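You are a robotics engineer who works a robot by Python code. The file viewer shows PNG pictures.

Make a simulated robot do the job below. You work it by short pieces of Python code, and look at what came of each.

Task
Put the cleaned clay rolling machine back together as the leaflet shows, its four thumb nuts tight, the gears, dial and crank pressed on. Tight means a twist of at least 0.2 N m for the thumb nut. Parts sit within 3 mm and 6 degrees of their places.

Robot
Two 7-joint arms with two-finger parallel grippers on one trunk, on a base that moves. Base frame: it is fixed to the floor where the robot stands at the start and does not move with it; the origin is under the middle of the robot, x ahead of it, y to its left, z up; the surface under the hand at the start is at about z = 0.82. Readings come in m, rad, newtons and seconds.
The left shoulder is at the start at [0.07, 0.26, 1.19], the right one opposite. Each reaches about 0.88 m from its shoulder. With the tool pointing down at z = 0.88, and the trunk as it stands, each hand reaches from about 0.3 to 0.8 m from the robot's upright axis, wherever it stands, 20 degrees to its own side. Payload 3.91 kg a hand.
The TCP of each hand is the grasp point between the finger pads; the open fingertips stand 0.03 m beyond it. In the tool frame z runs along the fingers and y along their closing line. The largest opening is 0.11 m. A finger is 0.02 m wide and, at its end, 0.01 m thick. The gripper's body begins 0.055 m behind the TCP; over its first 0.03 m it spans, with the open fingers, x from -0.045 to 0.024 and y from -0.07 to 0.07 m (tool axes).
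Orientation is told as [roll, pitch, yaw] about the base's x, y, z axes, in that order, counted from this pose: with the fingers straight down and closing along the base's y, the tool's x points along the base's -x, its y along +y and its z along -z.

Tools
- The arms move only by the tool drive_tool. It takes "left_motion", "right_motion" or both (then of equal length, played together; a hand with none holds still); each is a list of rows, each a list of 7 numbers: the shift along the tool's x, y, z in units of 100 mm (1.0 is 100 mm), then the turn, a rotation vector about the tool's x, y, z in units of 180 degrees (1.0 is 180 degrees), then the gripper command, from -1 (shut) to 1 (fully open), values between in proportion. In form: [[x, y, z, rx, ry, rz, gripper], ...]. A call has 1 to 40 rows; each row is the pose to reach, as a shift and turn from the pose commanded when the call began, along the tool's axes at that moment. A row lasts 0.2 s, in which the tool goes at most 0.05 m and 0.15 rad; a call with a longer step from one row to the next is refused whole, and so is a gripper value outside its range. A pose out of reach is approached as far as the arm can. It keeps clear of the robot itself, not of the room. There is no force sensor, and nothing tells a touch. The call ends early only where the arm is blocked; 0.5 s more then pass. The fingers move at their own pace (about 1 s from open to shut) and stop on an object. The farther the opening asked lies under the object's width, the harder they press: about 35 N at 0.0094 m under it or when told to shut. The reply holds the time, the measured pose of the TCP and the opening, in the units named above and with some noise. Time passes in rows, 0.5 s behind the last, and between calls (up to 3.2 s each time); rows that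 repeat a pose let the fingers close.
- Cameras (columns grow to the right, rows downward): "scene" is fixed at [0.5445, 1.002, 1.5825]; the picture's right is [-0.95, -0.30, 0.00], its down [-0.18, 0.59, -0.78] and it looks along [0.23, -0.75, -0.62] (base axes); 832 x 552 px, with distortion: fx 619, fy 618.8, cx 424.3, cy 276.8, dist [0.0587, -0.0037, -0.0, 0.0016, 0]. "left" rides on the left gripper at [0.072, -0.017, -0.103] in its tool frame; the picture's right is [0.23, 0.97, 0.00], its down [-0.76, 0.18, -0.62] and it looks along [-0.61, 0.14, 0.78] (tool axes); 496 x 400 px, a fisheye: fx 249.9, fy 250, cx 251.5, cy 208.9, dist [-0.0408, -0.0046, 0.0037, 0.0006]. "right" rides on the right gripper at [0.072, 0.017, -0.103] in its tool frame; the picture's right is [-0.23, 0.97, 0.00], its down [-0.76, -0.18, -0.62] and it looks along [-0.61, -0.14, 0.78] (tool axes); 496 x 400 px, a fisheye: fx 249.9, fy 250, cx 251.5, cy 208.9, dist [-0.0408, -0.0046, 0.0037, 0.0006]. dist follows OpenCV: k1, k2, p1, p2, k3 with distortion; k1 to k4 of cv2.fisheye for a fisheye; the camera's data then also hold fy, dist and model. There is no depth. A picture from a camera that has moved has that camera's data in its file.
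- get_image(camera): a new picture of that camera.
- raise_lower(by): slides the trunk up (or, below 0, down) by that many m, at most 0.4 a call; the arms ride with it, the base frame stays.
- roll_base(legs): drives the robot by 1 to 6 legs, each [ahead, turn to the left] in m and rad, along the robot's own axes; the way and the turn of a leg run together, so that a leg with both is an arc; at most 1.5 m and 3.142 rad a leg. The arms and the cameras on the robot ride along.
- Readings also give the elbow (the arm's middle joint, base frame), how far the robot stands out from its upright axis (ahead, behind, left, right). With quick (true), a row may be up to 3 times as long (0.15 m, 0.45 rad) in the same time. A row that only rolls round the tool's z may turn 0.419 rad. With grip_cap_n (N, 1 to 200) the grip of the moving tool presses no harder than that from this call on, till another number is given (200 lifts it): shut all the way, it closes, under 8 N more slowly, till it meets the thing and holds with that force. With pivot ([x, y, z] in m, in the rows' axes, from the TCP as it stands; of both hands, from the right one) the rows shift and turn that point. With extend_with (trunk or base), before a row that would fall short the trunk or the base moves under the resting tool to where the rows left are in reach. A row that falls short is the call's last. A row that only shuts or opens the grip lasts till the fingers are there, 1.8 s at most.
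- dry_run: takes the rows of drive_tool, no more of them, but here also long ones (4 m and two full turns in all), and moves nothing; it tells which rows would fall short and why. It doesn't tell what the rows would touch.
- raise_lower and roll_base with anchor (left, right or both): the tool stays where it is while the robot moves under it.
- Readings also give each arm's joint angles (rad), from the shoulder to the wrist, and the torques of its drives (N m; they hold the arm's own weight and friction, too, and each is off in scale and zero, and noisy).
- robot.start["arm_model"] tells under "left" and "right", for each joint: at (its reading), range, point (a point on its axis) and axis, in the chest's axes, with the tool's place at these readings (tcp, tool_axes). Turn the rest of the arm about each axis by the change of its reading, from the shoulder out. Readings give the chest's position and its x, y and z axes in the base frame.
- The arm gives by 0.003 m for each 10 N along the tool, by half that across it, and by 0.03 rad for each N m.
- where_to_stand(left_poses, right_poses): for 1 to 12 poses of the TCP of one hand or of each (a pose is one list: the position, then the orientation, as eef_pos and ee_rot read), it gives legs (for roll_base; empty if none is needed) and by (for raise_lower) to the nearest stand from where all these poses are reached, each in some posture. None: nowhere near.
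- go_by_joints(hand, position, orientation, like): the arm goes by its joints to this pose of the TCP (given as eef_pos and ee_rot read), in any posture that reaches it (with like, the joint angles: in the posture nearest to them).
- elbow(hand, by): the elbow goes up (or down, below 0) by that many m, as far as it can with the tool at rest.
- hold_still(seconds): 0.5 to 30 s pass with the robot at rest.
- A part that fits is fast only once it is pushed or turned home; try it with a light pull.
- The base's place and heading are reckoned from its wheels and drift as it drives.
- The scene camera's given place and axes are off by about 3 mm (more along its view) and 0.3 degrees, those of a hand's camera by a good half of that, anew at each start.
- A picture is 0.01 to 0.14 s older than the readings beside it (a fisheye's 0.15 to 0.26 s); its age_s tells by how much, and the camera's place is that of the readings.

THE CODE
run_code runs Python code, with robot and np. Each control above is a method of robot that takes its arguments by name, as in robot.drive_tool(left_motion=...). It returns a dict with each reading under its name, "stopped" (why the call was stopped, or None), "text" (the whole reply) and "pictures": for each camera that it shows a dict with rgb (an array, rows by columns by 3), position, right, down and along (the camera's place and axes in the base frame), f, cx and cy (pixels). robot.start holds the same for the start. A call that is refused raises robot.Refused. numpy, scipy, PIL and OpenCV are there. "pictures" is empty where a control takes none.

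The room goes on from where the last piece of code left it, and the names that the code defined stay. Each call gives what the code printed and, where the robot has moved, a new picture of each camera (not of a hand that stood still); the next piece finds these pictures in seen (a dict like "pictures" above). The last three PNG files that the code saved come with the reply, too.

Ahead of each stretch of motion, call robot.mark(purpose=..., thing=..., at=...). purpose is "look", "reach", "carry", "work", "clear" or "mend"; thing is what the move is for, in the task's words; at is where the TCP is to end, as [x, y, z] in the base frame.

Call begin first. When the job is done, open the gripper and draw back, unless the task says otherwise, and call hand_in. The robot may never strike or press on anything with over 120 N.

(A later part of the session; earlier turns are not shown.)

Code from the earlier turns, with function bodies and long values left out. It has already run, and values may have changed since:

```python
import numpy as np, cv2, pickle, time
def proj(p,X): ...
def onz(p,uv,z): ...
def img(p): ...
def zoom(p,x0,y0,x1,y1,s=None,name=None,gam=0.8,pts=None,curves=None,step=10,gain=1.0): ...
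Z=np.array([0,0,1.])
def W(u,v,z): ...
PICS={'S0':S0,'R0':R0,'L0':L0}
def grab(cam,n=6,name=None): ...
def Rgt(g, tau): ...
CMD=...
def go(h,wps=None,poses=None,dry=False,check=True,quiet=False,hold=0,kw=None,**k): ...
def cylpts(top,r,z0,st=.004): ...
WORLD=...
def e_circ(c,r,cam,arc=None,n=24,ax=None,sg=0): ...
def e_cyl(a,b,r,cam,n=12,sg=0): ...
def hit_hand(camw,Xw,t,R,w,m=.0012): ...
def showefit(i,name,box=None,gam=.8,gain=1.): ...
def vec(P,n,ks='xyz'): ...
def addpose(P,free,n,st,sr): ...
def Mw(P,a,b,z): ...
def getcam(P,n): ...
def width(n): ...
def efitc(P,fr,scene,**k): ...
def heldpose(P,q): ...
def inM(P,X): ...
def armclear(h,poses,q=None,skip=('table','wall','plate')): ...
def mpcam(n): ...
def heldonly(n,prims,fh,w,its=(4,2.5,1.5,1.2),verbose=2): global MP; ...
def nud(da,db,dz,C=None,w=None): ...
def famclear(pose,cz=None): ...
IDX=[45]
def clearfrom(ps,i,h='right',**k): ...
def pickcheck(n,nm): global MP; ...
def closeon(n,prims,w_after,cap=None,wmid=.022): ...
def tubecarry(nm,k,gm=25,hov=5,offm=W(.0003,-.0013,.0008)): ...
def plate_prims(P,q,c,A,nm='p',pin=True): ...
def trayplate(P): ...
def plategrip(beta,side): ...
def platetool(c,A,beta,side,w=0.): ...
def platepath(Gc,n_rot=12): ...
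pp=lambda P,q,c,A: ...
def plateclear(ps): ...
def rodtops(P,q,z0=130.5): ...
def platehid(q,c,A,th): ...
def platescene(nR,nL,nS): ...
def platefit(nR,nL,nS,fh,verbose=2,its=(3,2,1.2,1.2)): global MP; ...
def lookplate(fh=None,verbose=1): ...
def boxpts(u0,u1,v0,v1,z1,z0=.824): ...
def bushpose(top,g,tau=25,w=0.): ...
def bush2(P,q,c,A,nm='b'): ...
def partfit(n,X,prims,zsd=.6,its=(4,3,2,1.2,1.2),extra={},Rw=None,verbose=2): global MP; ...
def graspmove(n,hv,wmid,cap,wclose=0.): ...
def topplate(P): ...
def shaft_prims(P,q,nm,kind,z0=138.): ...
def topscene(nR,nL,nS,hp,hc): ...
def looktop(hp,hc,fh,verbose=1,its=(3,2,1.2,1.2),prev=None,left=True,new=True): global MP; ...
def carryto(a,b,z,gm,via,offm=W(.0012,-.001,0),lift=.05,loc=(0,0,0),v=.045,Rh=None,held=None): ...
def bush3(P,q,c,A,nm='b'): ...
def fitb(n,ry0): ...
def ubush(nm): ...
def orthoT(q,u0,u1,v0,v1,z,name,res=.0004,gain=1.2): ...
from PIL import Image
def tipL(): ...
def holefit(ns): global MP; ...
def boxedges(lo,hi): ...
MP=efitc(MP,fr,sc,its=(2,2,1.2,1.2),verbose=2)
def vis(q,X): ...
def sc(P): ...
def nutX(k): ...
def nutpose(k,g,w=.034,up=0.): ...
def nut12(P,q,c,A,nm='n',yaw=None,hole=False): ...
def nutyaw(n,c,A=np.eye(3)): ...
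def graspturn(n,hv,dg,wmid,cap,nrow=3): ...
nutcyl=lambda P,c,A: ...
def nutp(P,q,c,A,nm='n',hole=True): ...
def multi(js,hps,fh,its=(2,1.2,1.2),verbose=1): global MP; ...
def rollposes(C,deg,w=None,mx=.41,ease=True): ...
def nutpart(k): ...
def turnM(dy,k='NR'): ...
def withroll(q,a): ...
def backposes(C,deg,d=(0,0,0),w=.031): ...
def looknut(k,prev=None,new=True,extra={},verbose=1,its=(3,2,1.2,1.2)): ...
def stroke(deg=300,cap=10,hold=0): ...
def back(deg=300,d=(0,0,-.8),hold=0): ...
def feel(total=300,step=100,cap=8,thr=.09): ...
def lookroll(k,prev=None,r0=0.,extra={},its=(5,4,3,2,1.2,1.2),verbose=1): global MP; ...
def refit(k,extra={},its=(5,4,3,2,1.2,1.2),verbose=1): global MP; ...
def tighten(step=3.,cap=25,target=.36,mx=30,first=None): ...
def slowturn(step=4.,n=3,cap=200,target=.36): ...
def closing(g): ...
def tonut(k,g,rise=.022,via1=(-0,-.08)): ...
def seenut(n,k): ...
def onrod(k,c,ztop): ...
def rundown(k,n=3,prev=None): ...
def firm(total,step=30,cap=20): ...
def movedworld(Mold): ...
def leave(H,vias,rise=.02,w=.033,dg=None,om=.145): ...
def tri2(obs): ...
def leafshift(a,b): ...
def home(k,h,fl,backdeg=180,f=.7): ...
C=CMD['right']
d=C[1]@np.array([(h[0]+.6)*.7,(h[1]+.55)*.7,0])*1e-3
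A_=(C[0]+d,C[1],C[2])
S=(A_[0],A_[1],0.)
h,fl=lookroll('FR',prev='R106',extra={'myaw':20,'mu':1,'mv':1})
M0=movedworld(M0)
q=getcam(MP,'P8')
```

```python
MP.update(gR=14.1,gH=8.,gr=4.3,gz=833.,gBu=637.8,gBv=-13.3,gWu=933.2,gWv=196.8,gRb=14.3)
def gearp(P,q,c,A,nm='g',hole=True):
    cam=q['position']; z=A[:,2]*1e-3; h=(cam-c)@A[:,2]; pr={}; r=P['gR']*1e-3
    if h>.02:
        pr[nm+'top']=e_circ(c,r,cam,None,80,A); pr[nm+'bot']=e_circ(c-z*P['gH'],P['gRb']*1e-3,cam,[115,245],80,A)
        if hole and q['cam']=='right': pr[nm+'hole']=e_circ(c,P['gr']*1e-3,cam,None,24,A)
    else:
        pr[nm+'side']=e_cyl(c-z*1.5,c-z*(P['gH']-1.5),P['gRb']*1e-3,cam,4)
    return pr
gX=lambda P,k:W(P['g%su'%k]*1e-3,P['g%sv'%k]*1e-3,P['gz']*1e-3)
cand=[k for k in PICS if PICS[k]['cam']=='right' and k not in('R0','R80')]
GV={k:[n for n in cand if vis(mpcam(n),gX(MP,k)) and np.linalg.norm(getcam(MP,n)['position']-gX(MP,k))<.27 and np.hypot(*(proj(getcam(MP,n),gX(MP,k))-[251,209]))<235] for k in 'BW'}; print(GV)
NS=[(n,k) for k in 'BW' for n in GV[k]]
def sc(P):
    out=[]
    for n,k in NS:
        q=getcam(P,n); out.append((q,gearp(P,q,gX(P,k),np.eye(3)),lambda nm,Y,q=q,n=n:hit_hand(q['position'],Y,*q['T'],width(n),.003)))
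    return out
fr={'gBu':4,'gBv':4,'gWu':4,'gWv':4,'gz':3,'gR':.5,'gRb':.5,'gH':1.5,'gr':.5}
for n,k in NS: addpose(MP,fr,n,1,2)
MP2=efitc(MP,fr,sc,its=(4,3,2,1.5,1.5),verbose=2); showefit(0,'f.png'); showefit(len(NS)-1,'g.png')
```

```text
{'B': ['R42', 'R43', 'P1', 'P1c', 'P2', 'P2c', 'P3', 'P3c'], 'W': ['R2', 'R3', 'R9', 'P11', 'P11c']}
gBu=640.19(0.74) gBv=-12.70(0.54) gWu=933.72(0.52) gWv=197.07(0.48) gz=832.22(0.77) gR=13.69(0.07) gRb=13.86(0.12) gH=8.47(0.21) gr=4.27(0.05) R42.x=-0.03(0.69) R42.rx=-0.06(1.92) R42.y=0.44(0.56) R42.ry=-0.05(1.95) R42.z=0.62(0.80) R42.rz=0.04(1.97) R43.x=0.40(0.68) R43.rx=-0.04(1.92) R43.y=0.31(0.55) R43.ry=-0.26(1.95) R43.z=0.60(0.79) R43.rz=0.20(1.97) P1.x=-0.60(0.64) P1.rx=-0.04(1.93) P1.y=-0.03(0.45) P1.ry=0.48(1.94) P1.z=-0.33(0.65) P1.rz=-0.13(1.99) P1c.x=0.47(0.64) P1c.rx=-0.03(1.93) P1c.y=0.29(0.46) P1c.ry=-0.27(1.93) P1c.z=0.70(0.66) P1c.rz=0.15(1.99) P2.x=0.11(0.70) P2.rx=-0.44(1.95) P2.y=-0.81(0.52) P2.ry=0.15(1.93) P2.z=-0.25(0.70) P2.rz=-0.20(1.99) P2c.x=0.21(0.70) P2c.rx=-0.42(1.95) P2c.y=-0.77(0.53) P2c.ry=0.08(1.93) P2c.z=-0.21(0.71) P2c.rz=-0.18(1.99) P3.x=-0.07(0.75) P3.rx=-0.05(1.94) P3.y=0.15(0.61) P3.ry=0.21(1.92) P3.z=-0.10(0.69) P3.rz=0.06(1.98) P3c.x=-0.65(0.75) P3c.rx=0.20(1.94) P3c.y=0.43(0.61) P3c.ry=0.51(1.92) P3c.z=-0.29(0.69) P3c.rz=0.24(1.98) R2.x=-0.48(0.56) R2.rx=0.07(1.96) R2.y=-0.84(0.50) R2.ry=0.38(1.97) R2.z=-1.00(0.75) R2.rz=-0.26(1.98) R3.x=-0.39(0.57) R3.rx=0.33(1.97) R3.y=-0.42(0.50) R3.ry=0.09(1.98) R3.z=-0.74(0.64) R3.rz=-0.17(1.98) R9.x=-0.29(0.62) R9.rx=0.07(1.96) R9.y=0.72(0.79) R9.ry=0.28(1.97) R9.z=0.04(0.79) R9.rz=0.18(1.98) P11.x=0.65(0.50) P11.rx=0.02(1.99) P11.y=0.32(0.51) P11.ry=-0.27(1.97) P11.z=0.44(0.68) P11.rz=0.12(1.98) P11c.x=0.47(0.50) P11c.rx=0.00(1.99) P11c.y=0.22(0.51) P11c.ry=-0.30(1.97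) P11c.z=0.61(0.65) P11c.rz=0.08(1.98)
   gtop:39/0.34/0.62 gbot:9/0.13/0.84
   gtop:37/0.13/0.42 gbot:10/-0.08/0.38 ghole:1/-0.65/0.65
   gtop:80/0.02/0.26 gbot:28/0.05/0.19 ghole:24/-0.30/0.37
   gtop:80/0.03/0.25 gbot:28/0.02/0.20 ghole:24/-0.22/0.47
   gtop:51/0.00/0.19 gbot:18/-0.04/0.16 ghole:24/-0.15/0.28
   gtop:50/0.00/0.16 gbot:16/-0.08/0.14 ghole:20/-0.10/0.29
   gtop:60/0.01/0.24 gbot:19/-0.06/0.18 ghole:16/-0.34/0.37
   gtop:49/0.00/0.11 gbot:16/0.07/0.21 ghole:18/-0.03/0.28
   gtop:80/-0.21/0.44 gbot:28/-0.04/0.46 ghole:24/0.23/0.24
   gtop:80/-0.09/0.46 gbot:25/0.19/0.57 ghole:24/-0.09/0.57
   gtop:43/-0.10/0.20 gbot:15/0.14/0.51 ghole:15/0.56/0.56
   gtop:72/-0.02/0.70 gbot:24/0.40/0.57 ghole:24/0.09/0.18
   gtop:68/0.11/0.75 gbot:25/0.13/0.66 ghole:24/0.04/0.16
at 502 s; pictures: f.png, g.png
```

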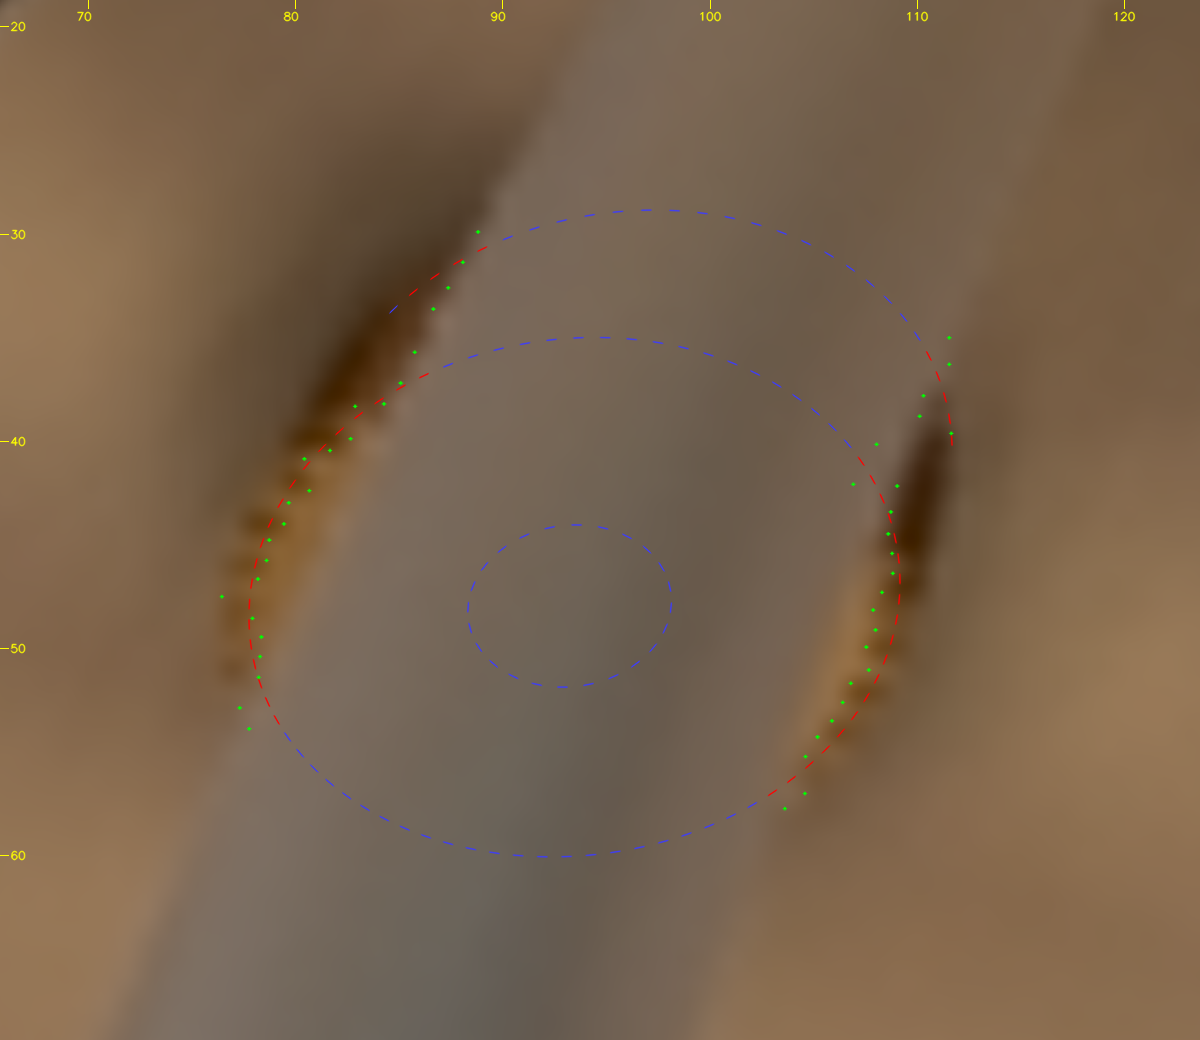

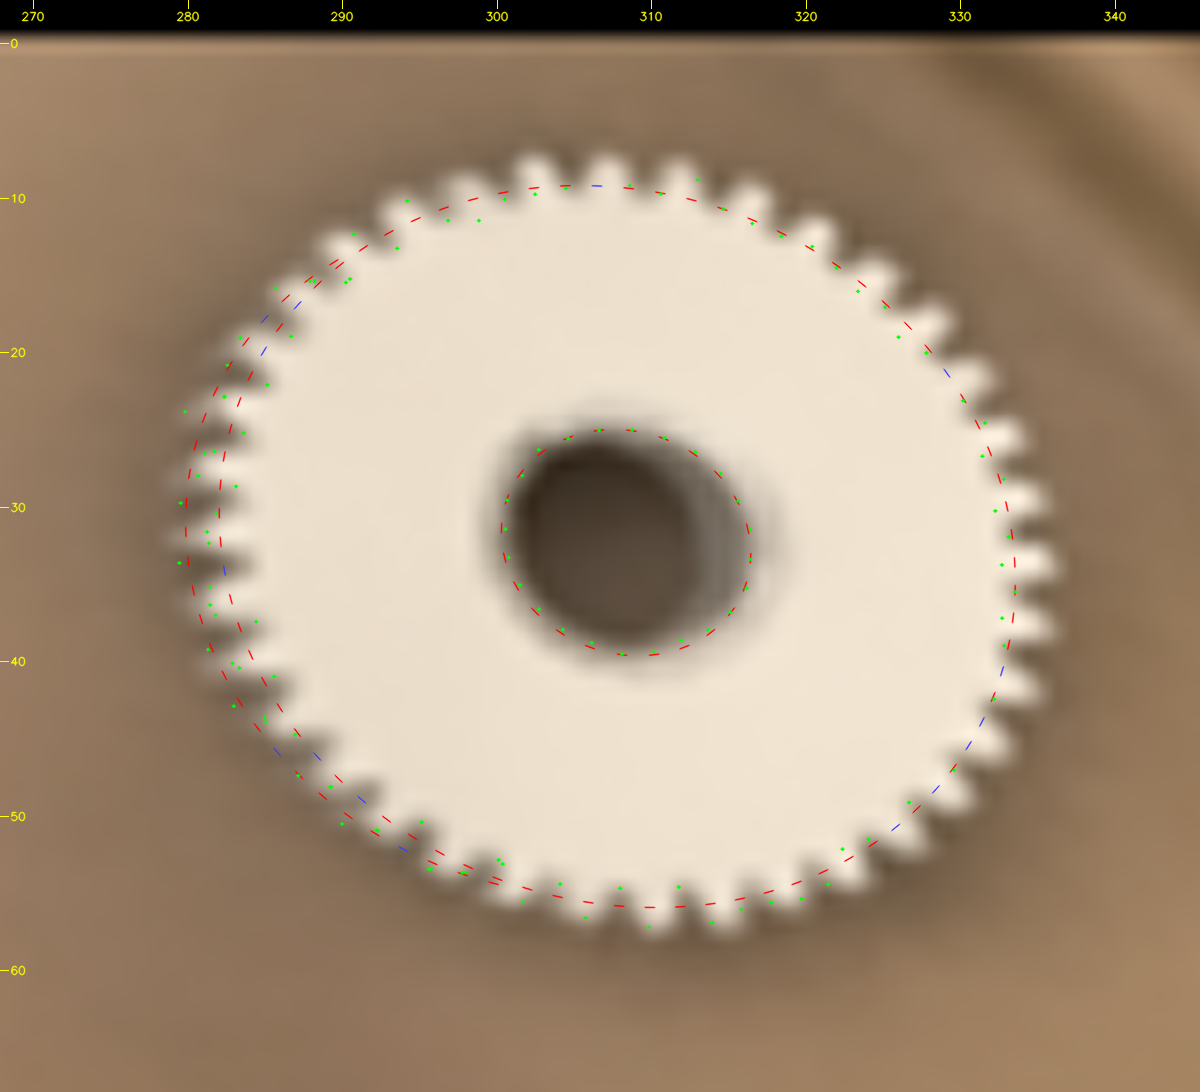

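```python
for k in ('gBu','gBv','gWu','gWv','gz','gR','gRb','gH','gr'): MP[k]=MP2[k]
MP.update(gH=8.2,gz=832.3)
def teeth(n,c,A=np.eye(3),N=None,hid=None,r=(.0135,.0139,.0143),fitc=True,rng=.0012):
    """centre shift (A's axes, mm) and angle of a tooth (deg, mod pitch) from the tooth pattern of the top face"""
    q=getcam(MP,n); im=img(q).astype(np.float32); im=im[...,0]*.6+im[...,1]*.4; an=np.radians(np.arange(0,360,.5)); d=np.stack([np.cos(an),np.sin(an),0*an],1)@A.T
    X=c+np.array(r)[None,:,None]*d[:,None,:]; uv=proj(q,X).astype(np.float32); v=np.log(cv2.remap(im,uv[...,0],uv[...,1],cv2.INTER_CUBIC).mean(1)+5)
    ok=np.ones(len(an),bool)
    if q['cam']=='right': ok&=~hit_hand(q['position'],X[:,-1],*q['T'],width(n),.0008)
    if hid is not None: ok&=~hid(X[:,1])
    from scipy.ndimage import uniform_filter1d as uf, binary_erosion
    v=(v-uf(v,18,mode='wrap')); ok=uf(ok.astype(float),10,mode='wrap')>.99; v=np.clip(v,-.25,.25)*ok
    if N is None: S=np.abs(np.fft.rfft(v)); print([(k,round(S[k],1)) for k in np.argsort(-S)[:4]]); N=int(np.argmax(S[30:50])+30)
    g=np.arange(-rng,rng+1e-9,.00005) if fitc else np.zeros(1); dx,dy=np.meshgrid(g,g,indexing='ij')
    th=np.arctan2(.0139*np.sin(an)-dy[...,None],.0139*np.cos(an)-dx[...,None]); S=(v*np.exp(1j*N*th)).sum(-1); i=np.unravel_index(np.abs(S).argmax(),S.shape)
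    return np.array([dx[i],dy[i]])*1e3,(np.degrees(np.angle(S[i]))/N)%(360/N),abs(S[i])/max(ok.sum(),1),N
for n in ('P11','P11c'):
    MP.update({k:MP2[k] for k in MP2 if k.startswith(n+'.')}); print(teeth(n,gX(MP,'W')))
GT=np.array([-.6,-.55,25.])*1e-3
def gearpose(k,g,w=.037,up=0.): R=Rgt(g,0); return (gX(MP,k)-R@GT+Z*up,R,w)
WORLD['gearB']=cylpts(gX(MP,'B'),.0147,.825); WORLD['gearW']=cylpts(gX(MP,'W'),.0147,.825)
H=gearpose('B',70,up=.0105)
ps,cl=leave(H,[((15,-130,192),.2)],w=.032)
assert all(v[0]>2.3 for v in cl.values()),cl
robot.mark(purpose='reach',thing='brass gear',at=gearpose('B',70)[0].round(4).tolist())
go('right',poses=ps,hold=2)
grab('right',5,'P14'); c=partfit('P14',gX(MP,'B'),gearp,zsd=.7,its=(6,4,3,2,1.5),verbose=2); showefit(0,'f.png',(190,110,330,230),gain=1.2); print(teeth('P14',c))
```

```text
[(np.int64(36), np.float32(68.0)), (np.int64(35), np.float32(32.9)), (np.int64(37), np.float32(32.4)), (np.int64(38), np.float32(14.3))]
(array([ 0.1 , -0.35]), np.float64(3.9535348142910767), np.float64(0.11584343860182462), 36)
[(np.int64(36), np.float32(75.3)), (np.int64(35), np.float32(33.2)), (np.int64(37), np.float32(31.4)), (np.int64(38), np.float32(7.9))]
(array([ 0.25, -0.15]), np.float64(3.89459352268454), np.float64(0.12281478854579611), 36)
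18 {'FR': (12.4, 'finger', 1), 'scrR': (21.0, 'finger', 0), 'rL': (18.4, 'finger', 0), 'TFR': (14.8, 'finger', 0), 'top': (3.9, 'finger', 0), 'U2': (14.1, 'finger', 0), 'NFR': (2.8, 'finger', 1), 'pegs': (16.7, 'finger', 17), 'gearB': (6.4, 'finger', 17), 'table': (17.3, 'finger', 17)} {'shelf': (33.1, 1, 2), 'qend': [1.6, 1.73, -2.35, 1.57, -0.82, -0.0, 0.63], 'ikerr': np.float64(0.0)}
t 507.0 rows 20 stopped None TCP uvz [ 0.6375 -0.0142  0.8689] err mm uvz [-2.  -1.1  1.1] rot mrad [4.8 1.5 0.7] w 0.0363 q [1.635, 1.728, -2.379, 1.56, -0.826, 0.002, 0.623] tq [2.93, -1.36, 5.79, 0.12, -0.29, 0.08, -0.1] chest 1.317
Xx=-3.17(0.20) Xy=-0.37(0.16) Xz=0.54(0.49)
   gtop:80/-0.10/0.45 gbot:28/-0.10/0.35 ghole:20/-0.56/0.67
[ 0.6373 -0.0141  0.8328] [ 0.7617  0.4248 35.8008]
[(np.int64(36), np.float32(38.9)), (np.int64(35), np.float32(29.1)), (np.int64(34), np.float32(12.5)), (np.int64(37), np.float32(10.6))]
(array([0.35, 0.1 ]), np.float64(2.3996077387048214), np.float64(0.0679139867188506), 36)
at 507 s; pictures: scene, right, f.png
```

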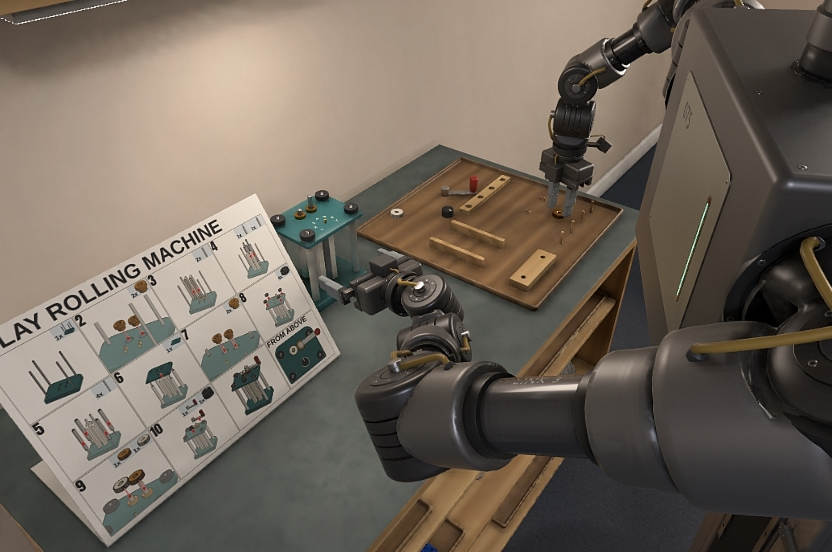

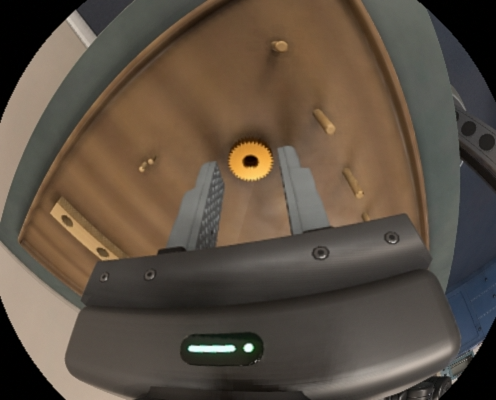

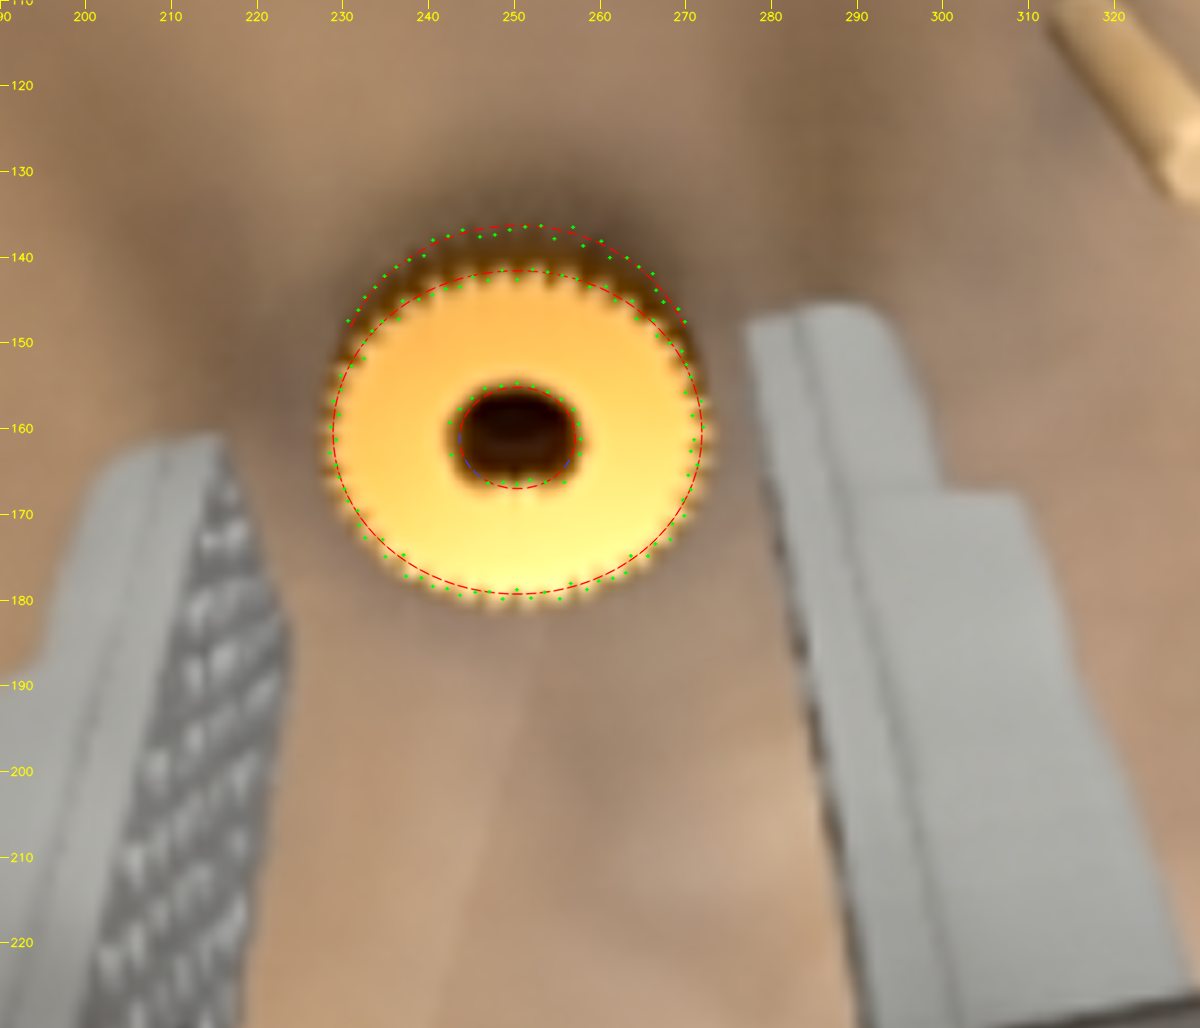

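```python
ims=[]
for n,P_,cc in (('P14',MP,c),('P1',MP2,gX(MP2,'B')),('P1c',MP2,gX(MP2,'B')),('P2',MP2,gX(MP2,'B')),('P3',MP2,gX(MP2,'B')),('R105',MP,None)):
    q=getcam(P_,n)
    if cc is None: cc=onz(q,(242,116),1.0045)
    g=np.arange(-.009,.009,.00005); X=cc+g[None,:,None]*np.array([1,0,0])-g[:,None,None]*np.array([0,1,0]); uv=proj(q,X).astype(np.float32)
    o=cv2.remap(img(q),uv[...,0],uv[...,1],cv2.INTER_CUBIC); ims.append((255*np.clip(o/255,0,1)**.8).astype(np.uint8))
Image.fromarray(np.concatenate([np.concatenate(ims[:3],1),np.concatenate(ims[3:],1)],0)).save('a.png')
```

```text
at 507 s; pictures: a.png
```

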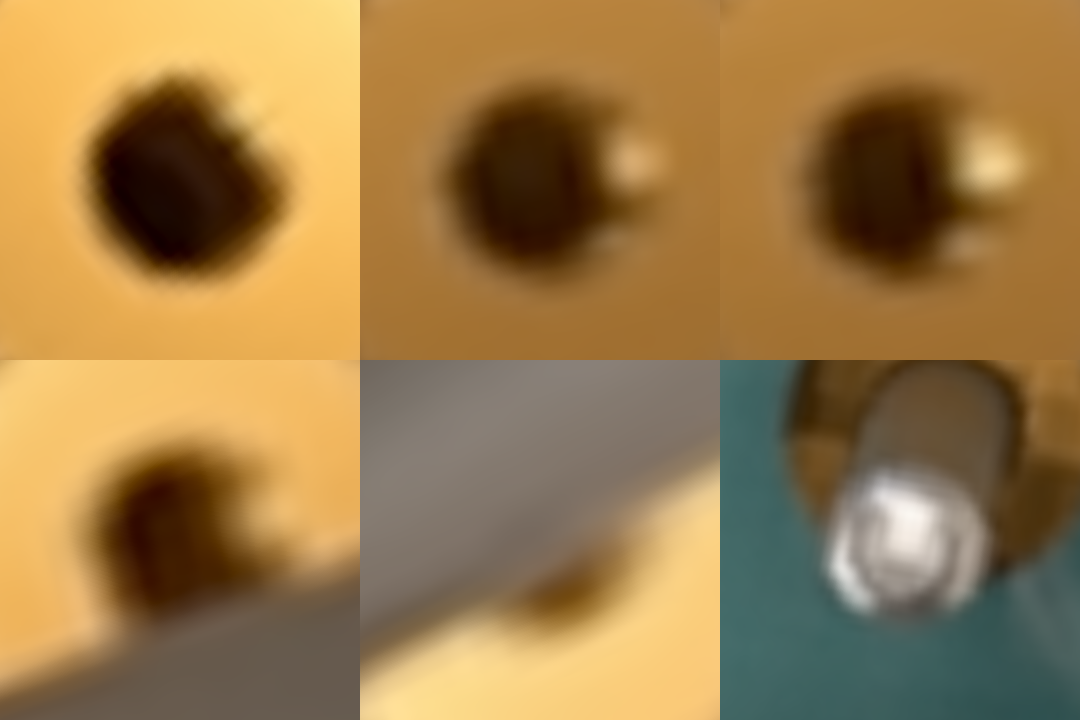

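```python
graspturn('P14',GT,0.,.034,200)
c,A=heldonly('P14c',gearp,{'h_x':1.5,'h_y':1,'h_z':.6},width('P14c'),verbose=2); print(vec(MP,'h_')*1e3,teeth('P14c',c,A,36)); showefit(0,'f.png',(200,120,300,210),gain=1.1)
del WORLD['gearB']
hv=vec(MP,'h_'); held=(hv+np.array([0,0,-.004]),hv+np.array([0,0,-.005]),.0147)
ps=carryto(24.9,-13.8,179.5,90,via=[((-90,-240,-6),.5),((-10,-70,2),.95),((0,-12,2),1.)],held=held,offm=W(.0005,.0005,0),lift=.06)
famclear(ps[-1])
```

```text
move [ -1.4  -0.9 -10.8] turn 0.0
t 509.0 rows 5 stopped None TCP uvz [ 0.6382 -0.0132  0.8567] err mm uvz [ 0.1  0.8 -0.3] rot mrad [0.  0.  1.6] w 0.0257 q [1.585, 1.686, -2.419, 1.543, -0.737, 0.021, 0.653] tq [2.65, 0.0, 4.73, -0.36, -0.37, 0.02, -0.09] chest 1.3199
h_x=-0.69(0.26) h_y=-0.09(0.14) h_z=24.78(0.48)
   gtop:47/-0.10/0.57 gbot:20/-0.07/0.39 ghole:17/-0.35/0.44
[ 0.6369 -0.0138  0.8331] [0. 0.]
[-0.6853 -0.0937 24.7759] (array([ 0.55, -0.2 ]), np.float64(2.508660463503461), np.float64(0.08605512203270863), 36)
18 {'table': (5.0, 'held', 0), 'NFR': (22.7, 'held', 14), 'FR': (22.8, 'held', 14), 'rL': (1.2, 'held', 17)} {'shelf': (18.9, 1, 15), 'qend': [1.68, 0.47, -1.99, 0.83, -1.35, 0.32, 0.81], 'ikerr': np.float64(0.0001)}
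[ 1.86  0.41 -2.57  1.07 -0.87  0.63  1.2 ] 36 6 [0.88  0.474 1.295]
[ 1.84  0.43 -2.48  1.04 -0.96  0.59  1.13] 35 6 [0.884 0.476 1.296]
[ 1.78  0.46 -2.31  0.98 -1.12  0.51  1.01] 31 1 [0.891 0.477 1.3  ]
[ 1.64  0.48 -1.88  0.8  -1.41  0.24  0.77] 19 1 [0.91  0.47  1.307]
[ 1.61  0.48 -1.79  0.77 -1.46  0.18  0.73] 16 1 [0.914 0.467 1.308]
[ 1.61  0.48 -1.78  0.76 -1.47  0.16  0.72] 16 1 [0.915 0.466 1.308]
[ 1.61  0.48 -1.78  0.76 -1.47  0.16  0.72] 16 1 [0.915 0.466 1.308]
at 509 s; pictures: scene, right, f.png
```

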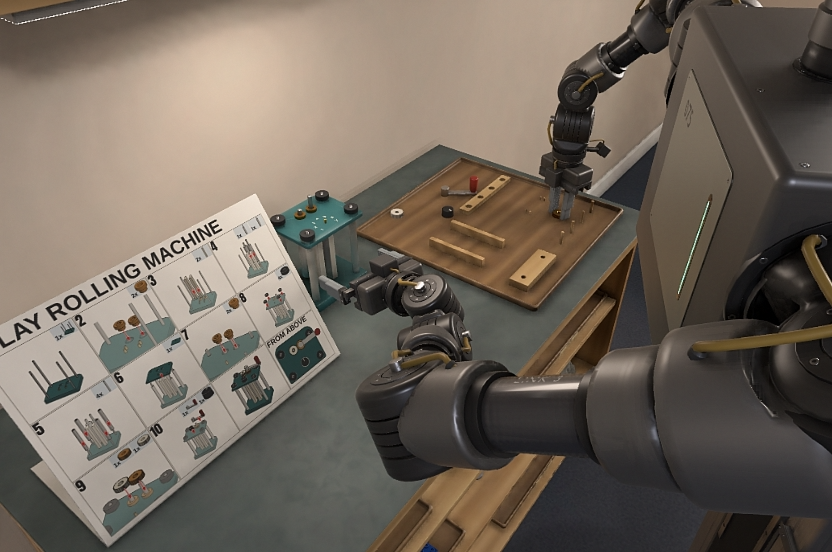

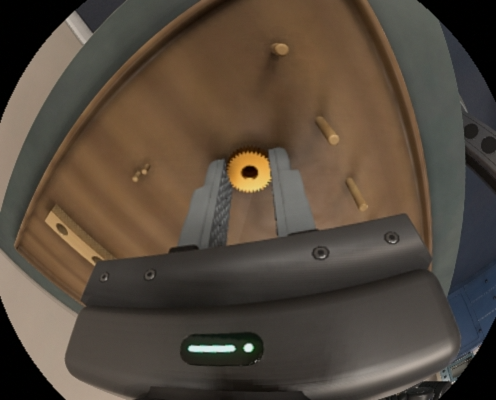

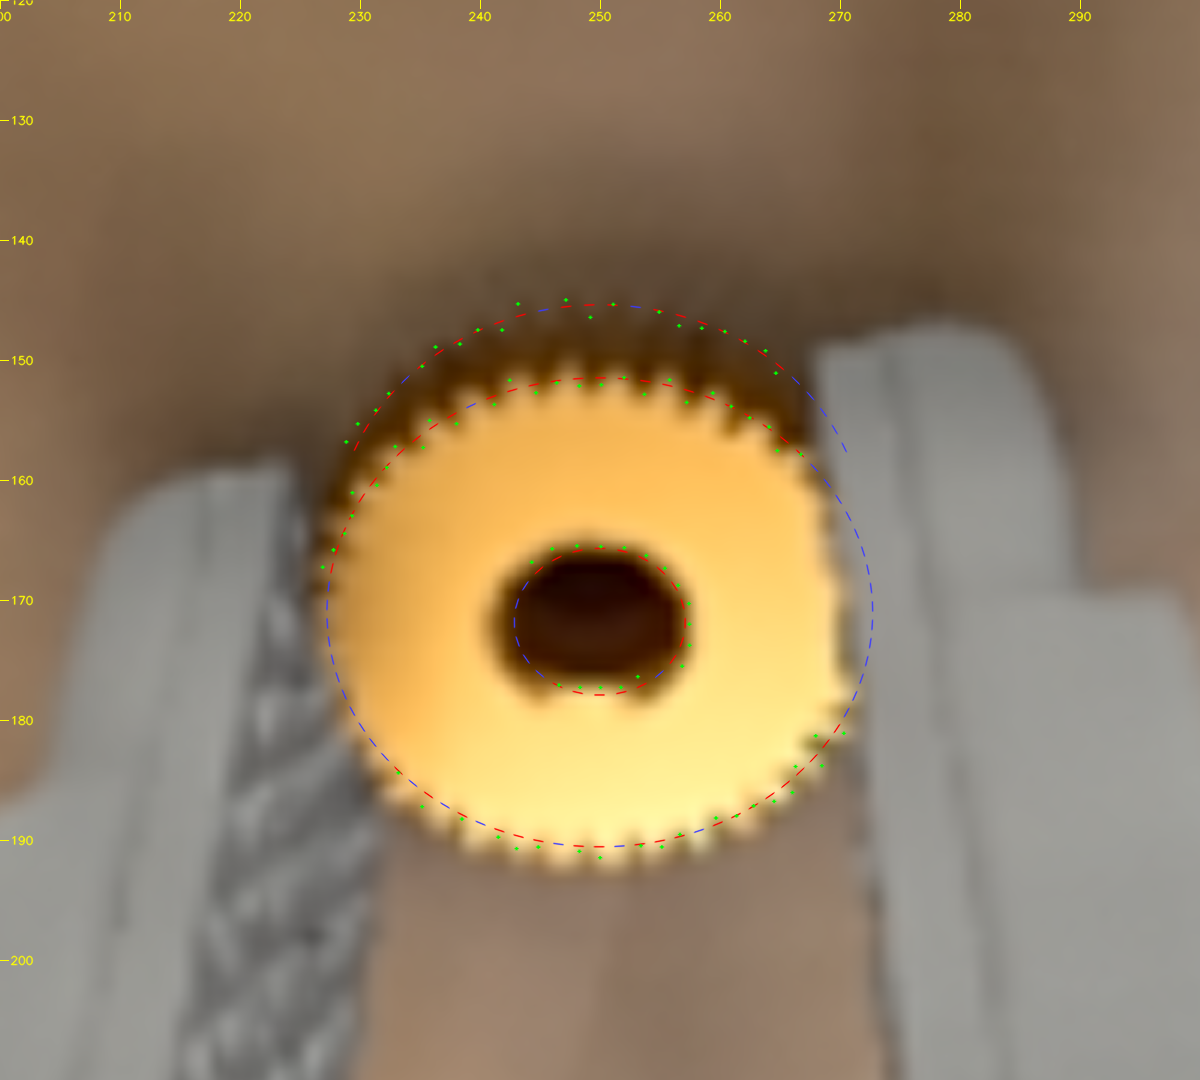

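```python
def teethhold(n):
    q=getcam(MP,n); c,A=heldpose(MP,q); d,ph,s,_=teeth(n,c,A,36); h=q['T'][1].T@(c+A@np.array([*d,0])*1e-3-q['T'][0])*1e3; MP.update(h_x=h[0],h_y=h[1],h_z=h[2]); print('held',np.round(h,2),'tooth',round(ph,2),round(s,3)); return ph
phB=teethhold('P14c')
gearcyl=lambda P,c,A:[(c,.0155,c[2]-.009,c[2]+.0005)]
ps=carryto(24.9,-13.8,179.3,90,via=[((-90,-240,-6),.5),((-10,-70,1.5),.95),((0,-12,1.5),1.)],held=held,offm=W(.0005,.0005,0),lift=.06)
robot.mark(purpose='carry',thing='brass gear',at=(ps[-1][0]-Z*.03).round(4).tolist())
go('right',poses=ps,hold=2)
nop=lambda P,q,c,A:{k:v for k,v in gearp(P,q,c,A).items() if q['cam']!='right'}
FG={'h_z':.1,'LLa':.3,'LLb':.3}
c,A=looktop(nop,gearcyl,dict(FG,myaw=3,mu=.3,mv=.3),prev='R69',its=(5,4,3,2,1.2,1.2)); teethhold('R%d'%IDX[0]); c,A=heldpose(MP,getcam(MP,'R%d'%IDX[0])); print(inM(MP,c),tipL()); showefit(0,'f.png',gain=1.1); showefit(1,'g.png',(180,160,280,230))
```

```text
held [-0.87 -0.65 24.77] tooth 2.51 0.086
18 {'table': (5.0, 'held', 0), 'NFR': (22.1, 'held', 15), 'FR': (22.3, 'held', 14), 'rL': (0.9, 'held', 17)} {'shelf': (19.6, 1, 15), 'qend': [1.68, 0.48, -1.99, 0.84, -1.35, 0.32, 0.82], 'ikerr': np.float64(0.0001)}
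t 513.4 rows 20 stopped None TCP uvz [0.9218 0.4569 1.0423] err mm uvz [-1.3 -0.7  0.7] rot mrad [ 2.7 -5.3 -4.6] w 0.0257 q [1.707, 0.482, -2.082, 0.902, -1.281, 0.368, 0.887] tq [26.07, -1.25, 4.88, -2.27, -0.4, 0.18, -0.03] chest 1.3222
h_z=24.73(0.10) LLa=24.92(0.28) LLb=-13.63(0.26) myaw=-34.31(1.31) mu=899.79(0.27) mv=473.68(0.27) R108.x=0.37(0.29) R108.rx=2.27(1.19) R108.y=0.00(0.28) R108.ry=-0.88(1.49) R108.z=0.08(0.14) R108.rz=0.50(1.32) sdx=0.20(0.16) sdy=0.11(0.10) L108.x=-1.09(0.37) L108.rx=0.25(1.12) L108.y=1.11(0.33) L108.ry=0.18(1.54) L108.z=0.27(0.24) L108.rz=-0.29(1.47)
held at [ 23.96 -14.68 179.7 ] tilt [-6.1 -3.7]
R108 [-0.54 -0.53  0.35] [ 3.5 -6.2 -3.7] reading [-1.3 -0.7  0.7] prior [-0.9 -0.7  0.3]
held [-1.02 -0.59 24.73] tooth 2.48 0.04
[ 23.8983 -14.5367 179.6993] [ 24.9061 -13.7639]
at 513 s; pictures: scene, right, f.png, g.png
```

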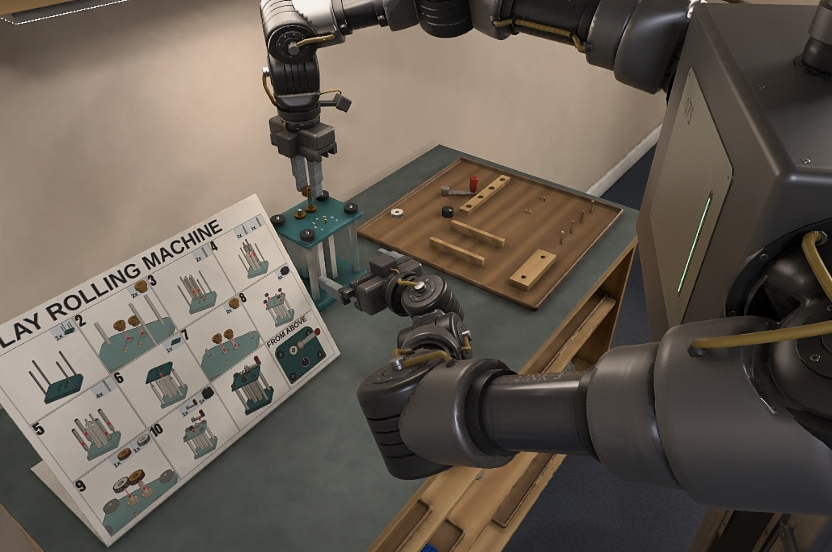

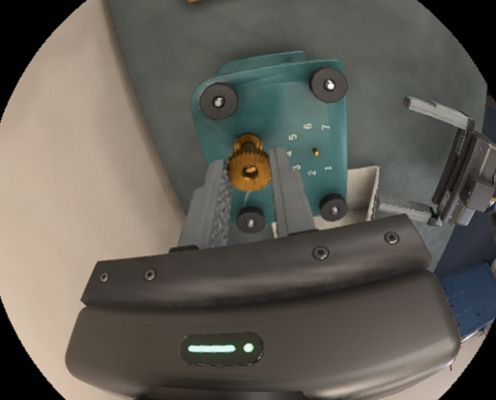

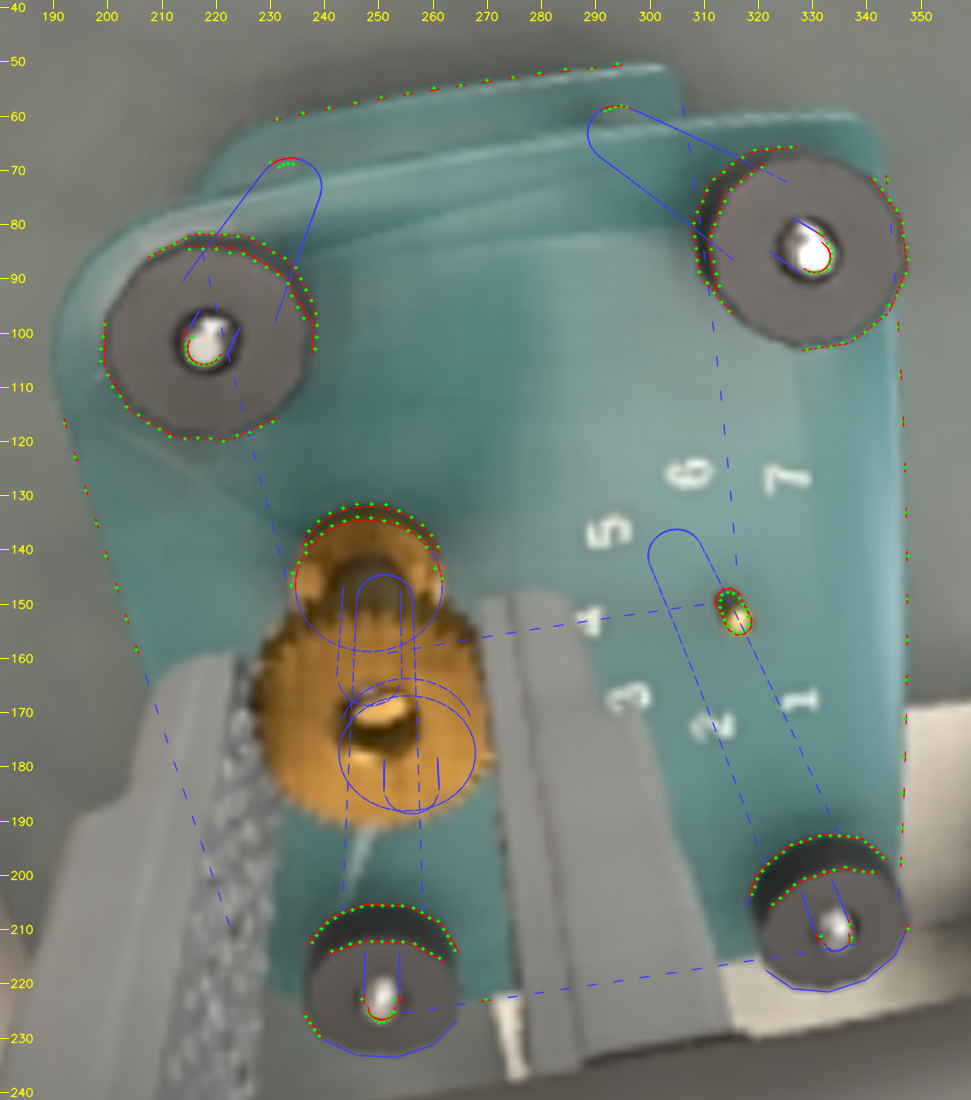

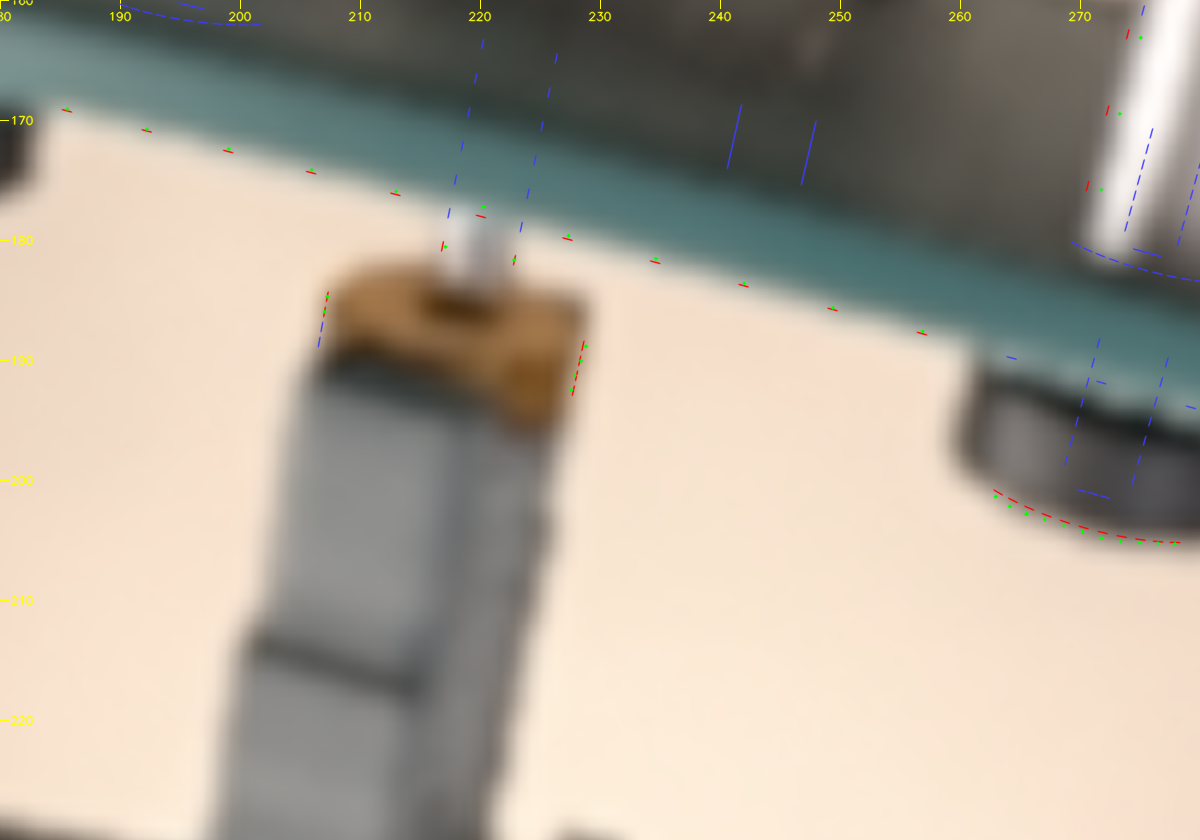

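```python
go('right',poses=[nud(.5,.4,-1.2),nud(.7,.55,-2.8),nud(.7,.55,-4.8),nud(.7,.55,-6.8)],hold=2)
def lookgear(extra=FG):
    c,A=looktop(nop,gearcyl,extra); teethhold('R%d'%IDX[0]); c,A=heldpose(MP,getcam(MP,'R%d'%IDX[0])); print(np.round(inM(MP,c),2)); return c,A
c,A=lookgear(); showefit(0,'f.png',(200,120,300,210),gain=1.2)
```

```text
t 514.9 rows 6 stopped None TCP uvz [0.9236 0.4592 1.0348] err mm uvz [-0.1  1.  -0. ] rot mrad [ 0.7 -5.3 -4.6] w 0.0257 q [1.691, 0.471, -2.084, 0.883, -1.272, 0.368, 0.881] tq [26.47, -2.05, 5.48, -1.46, -0.26, 0.46, -0.06] chest 1.3222
h_z=24.70(0.10) LLa=24.95(0.29) LLb=-13.59(0.28) R109.x=-0.43(0.11) R109.rx=2.94(1.21) R109.y=-0.90(0.10) R109.ry=-1.35(1.52) R109.z=-0.04(0.15) R109.rz=-0.07(0.88) sdx=0.19(0.07) sdy=0.10(0.06) L109.x=-0.84(0.27) L109.rx=0.25(1.13) L109.y=0.83(0.19) L109.ry=0.30(1.54) L109.z=-0.00(0.24) L109.rz=-0.25(1.40)
held at [ 24.72 -13.56 172.46] tilt [-6.1 -3. ]
R109 [-0.4  -0.09 -0.12] [ 2.8 -6.1 -4.5] reading [-0.1  1.  -0. ] prior [-0.3  0.9 -0.1]
held [-1.11 -0.78 24.7 ] tooth 1.93 0.029
[ 24.9  -13.47 172.47]
at 515 s; pictures: scene, right, f.png
```

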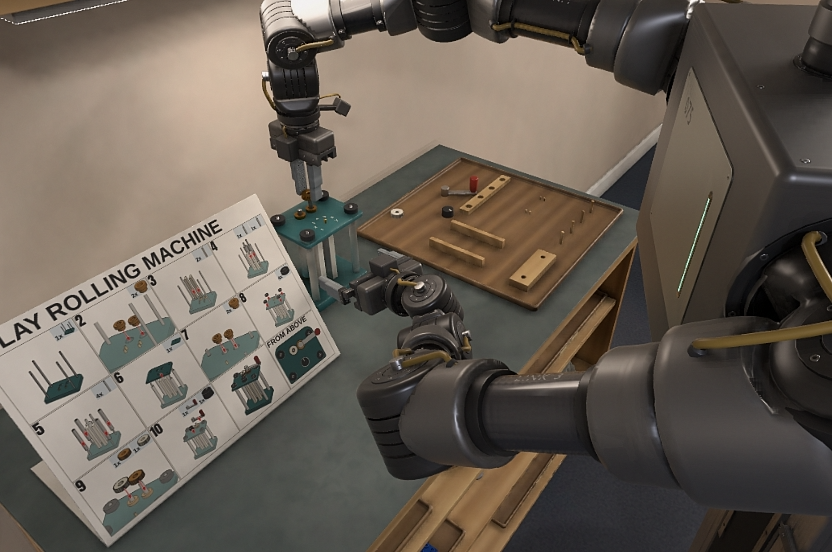

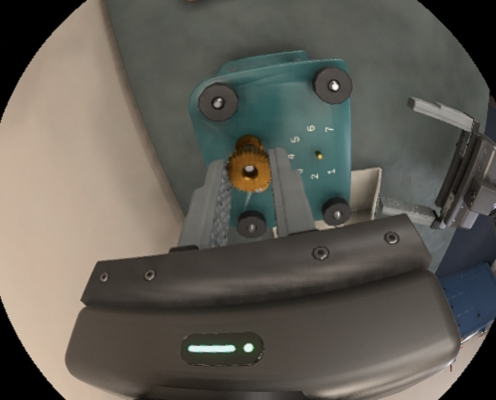

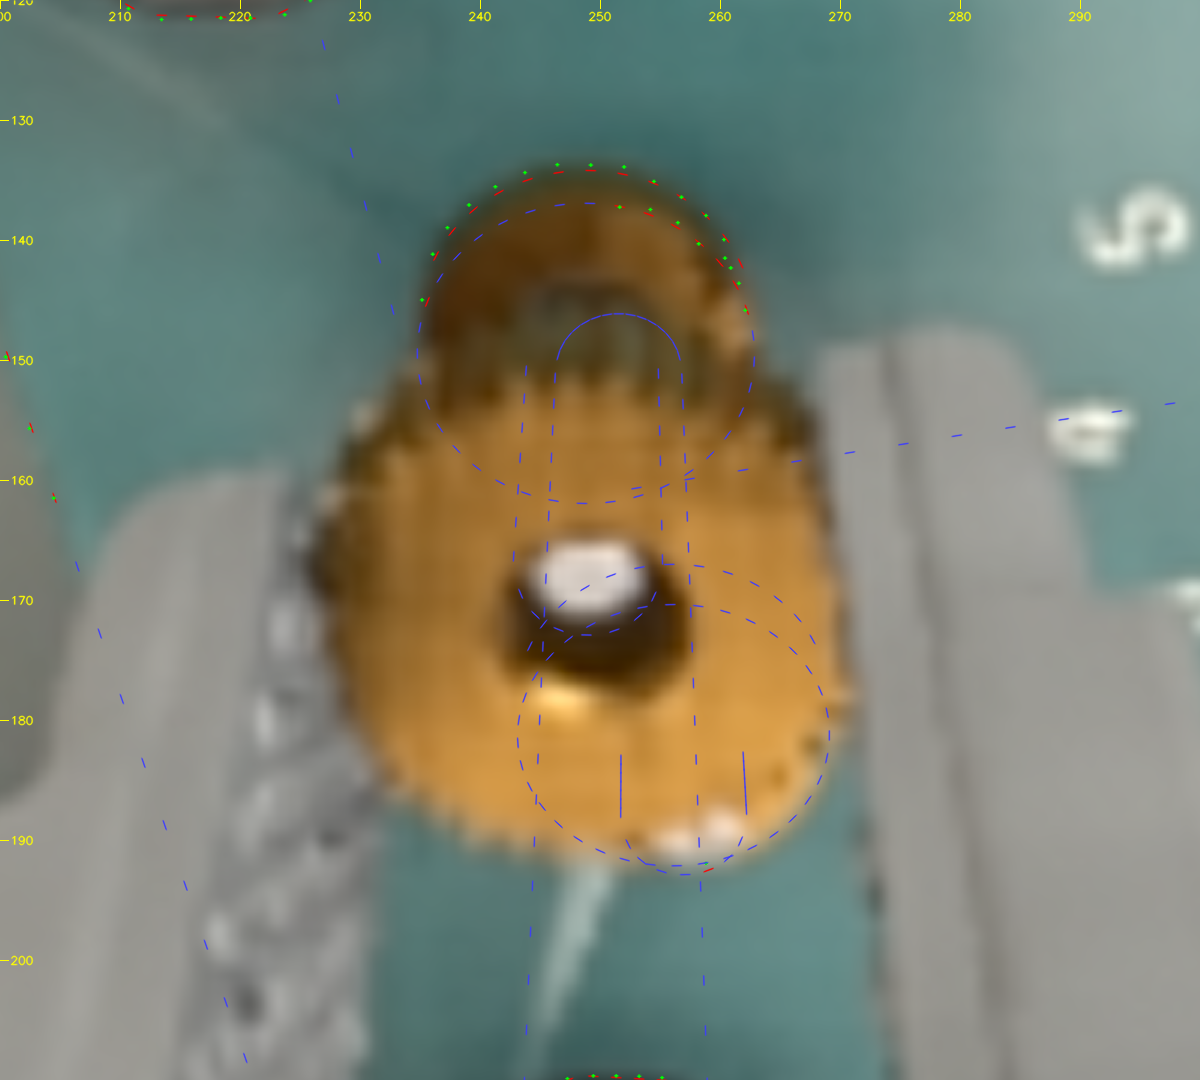

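```python
MP.update(h_x=-.95,h_y=-.62)
go('right',poses=[nud(0,-.1,z) for z in (-3,-7,-11,-14.5,-17)],hold=2)
c,A=looktop(nop,gearcyl,FG); showefit(0,'f.png',(200,120,300,210),gain=1.2); print(teeth('R%d'%IDX[0],c,A,36))
```

```text
t 516.3 rows 7 stopped None TCP uvz [0.9234 0.4579 1.018 ] err mm uvz [-0.3 -0.2  0.2] rot mrad [ 2.7 -5.3 -4.6] w 0.0257 q [1.66, 0.469, -2.082, 0.866, -1.248, 0.361, 0.878] tq [25.72, -1.51, 4.73, -2.08, -0.26, 0.1, -0.03] chest 1.3222
h_z=24.67(0.10) LLa=25.04(0.15) LLb=-13.83(0.20) R110.x=0.01(0.08) R110.rx=2.57(1.14) R110.y=-0.40(0.09) R110.ry=-0.59(1.43) R110.z=0.22(0.14) R110.rz=0.67(0.86) sdx=0.18(0.07) sdy=0.13(0.07) L110.x=-0.72(0.27) L110.rx=0.13(1.14) L110.y=0.98(0.19) L110.ry=0.40(1.55) L110.z=-0.09(0.24) L110.rz=0.12(1.41)
held at [ 24.8  -13.71 156.2 ] tilt [-4.7 -3.4]
R110 [-0.31 -0.08  0.59] [ 3.2 -4.8 -3.5] reading [-0.3 -0.2  0.2] prior [-0.5  0.3  0.4]
(array([-0.05, -0.  ]), np.float64(2.566068311519679), np.float64(0.03988409604949346), 36)
at 516 s; pictures: scene, right, f.png
```

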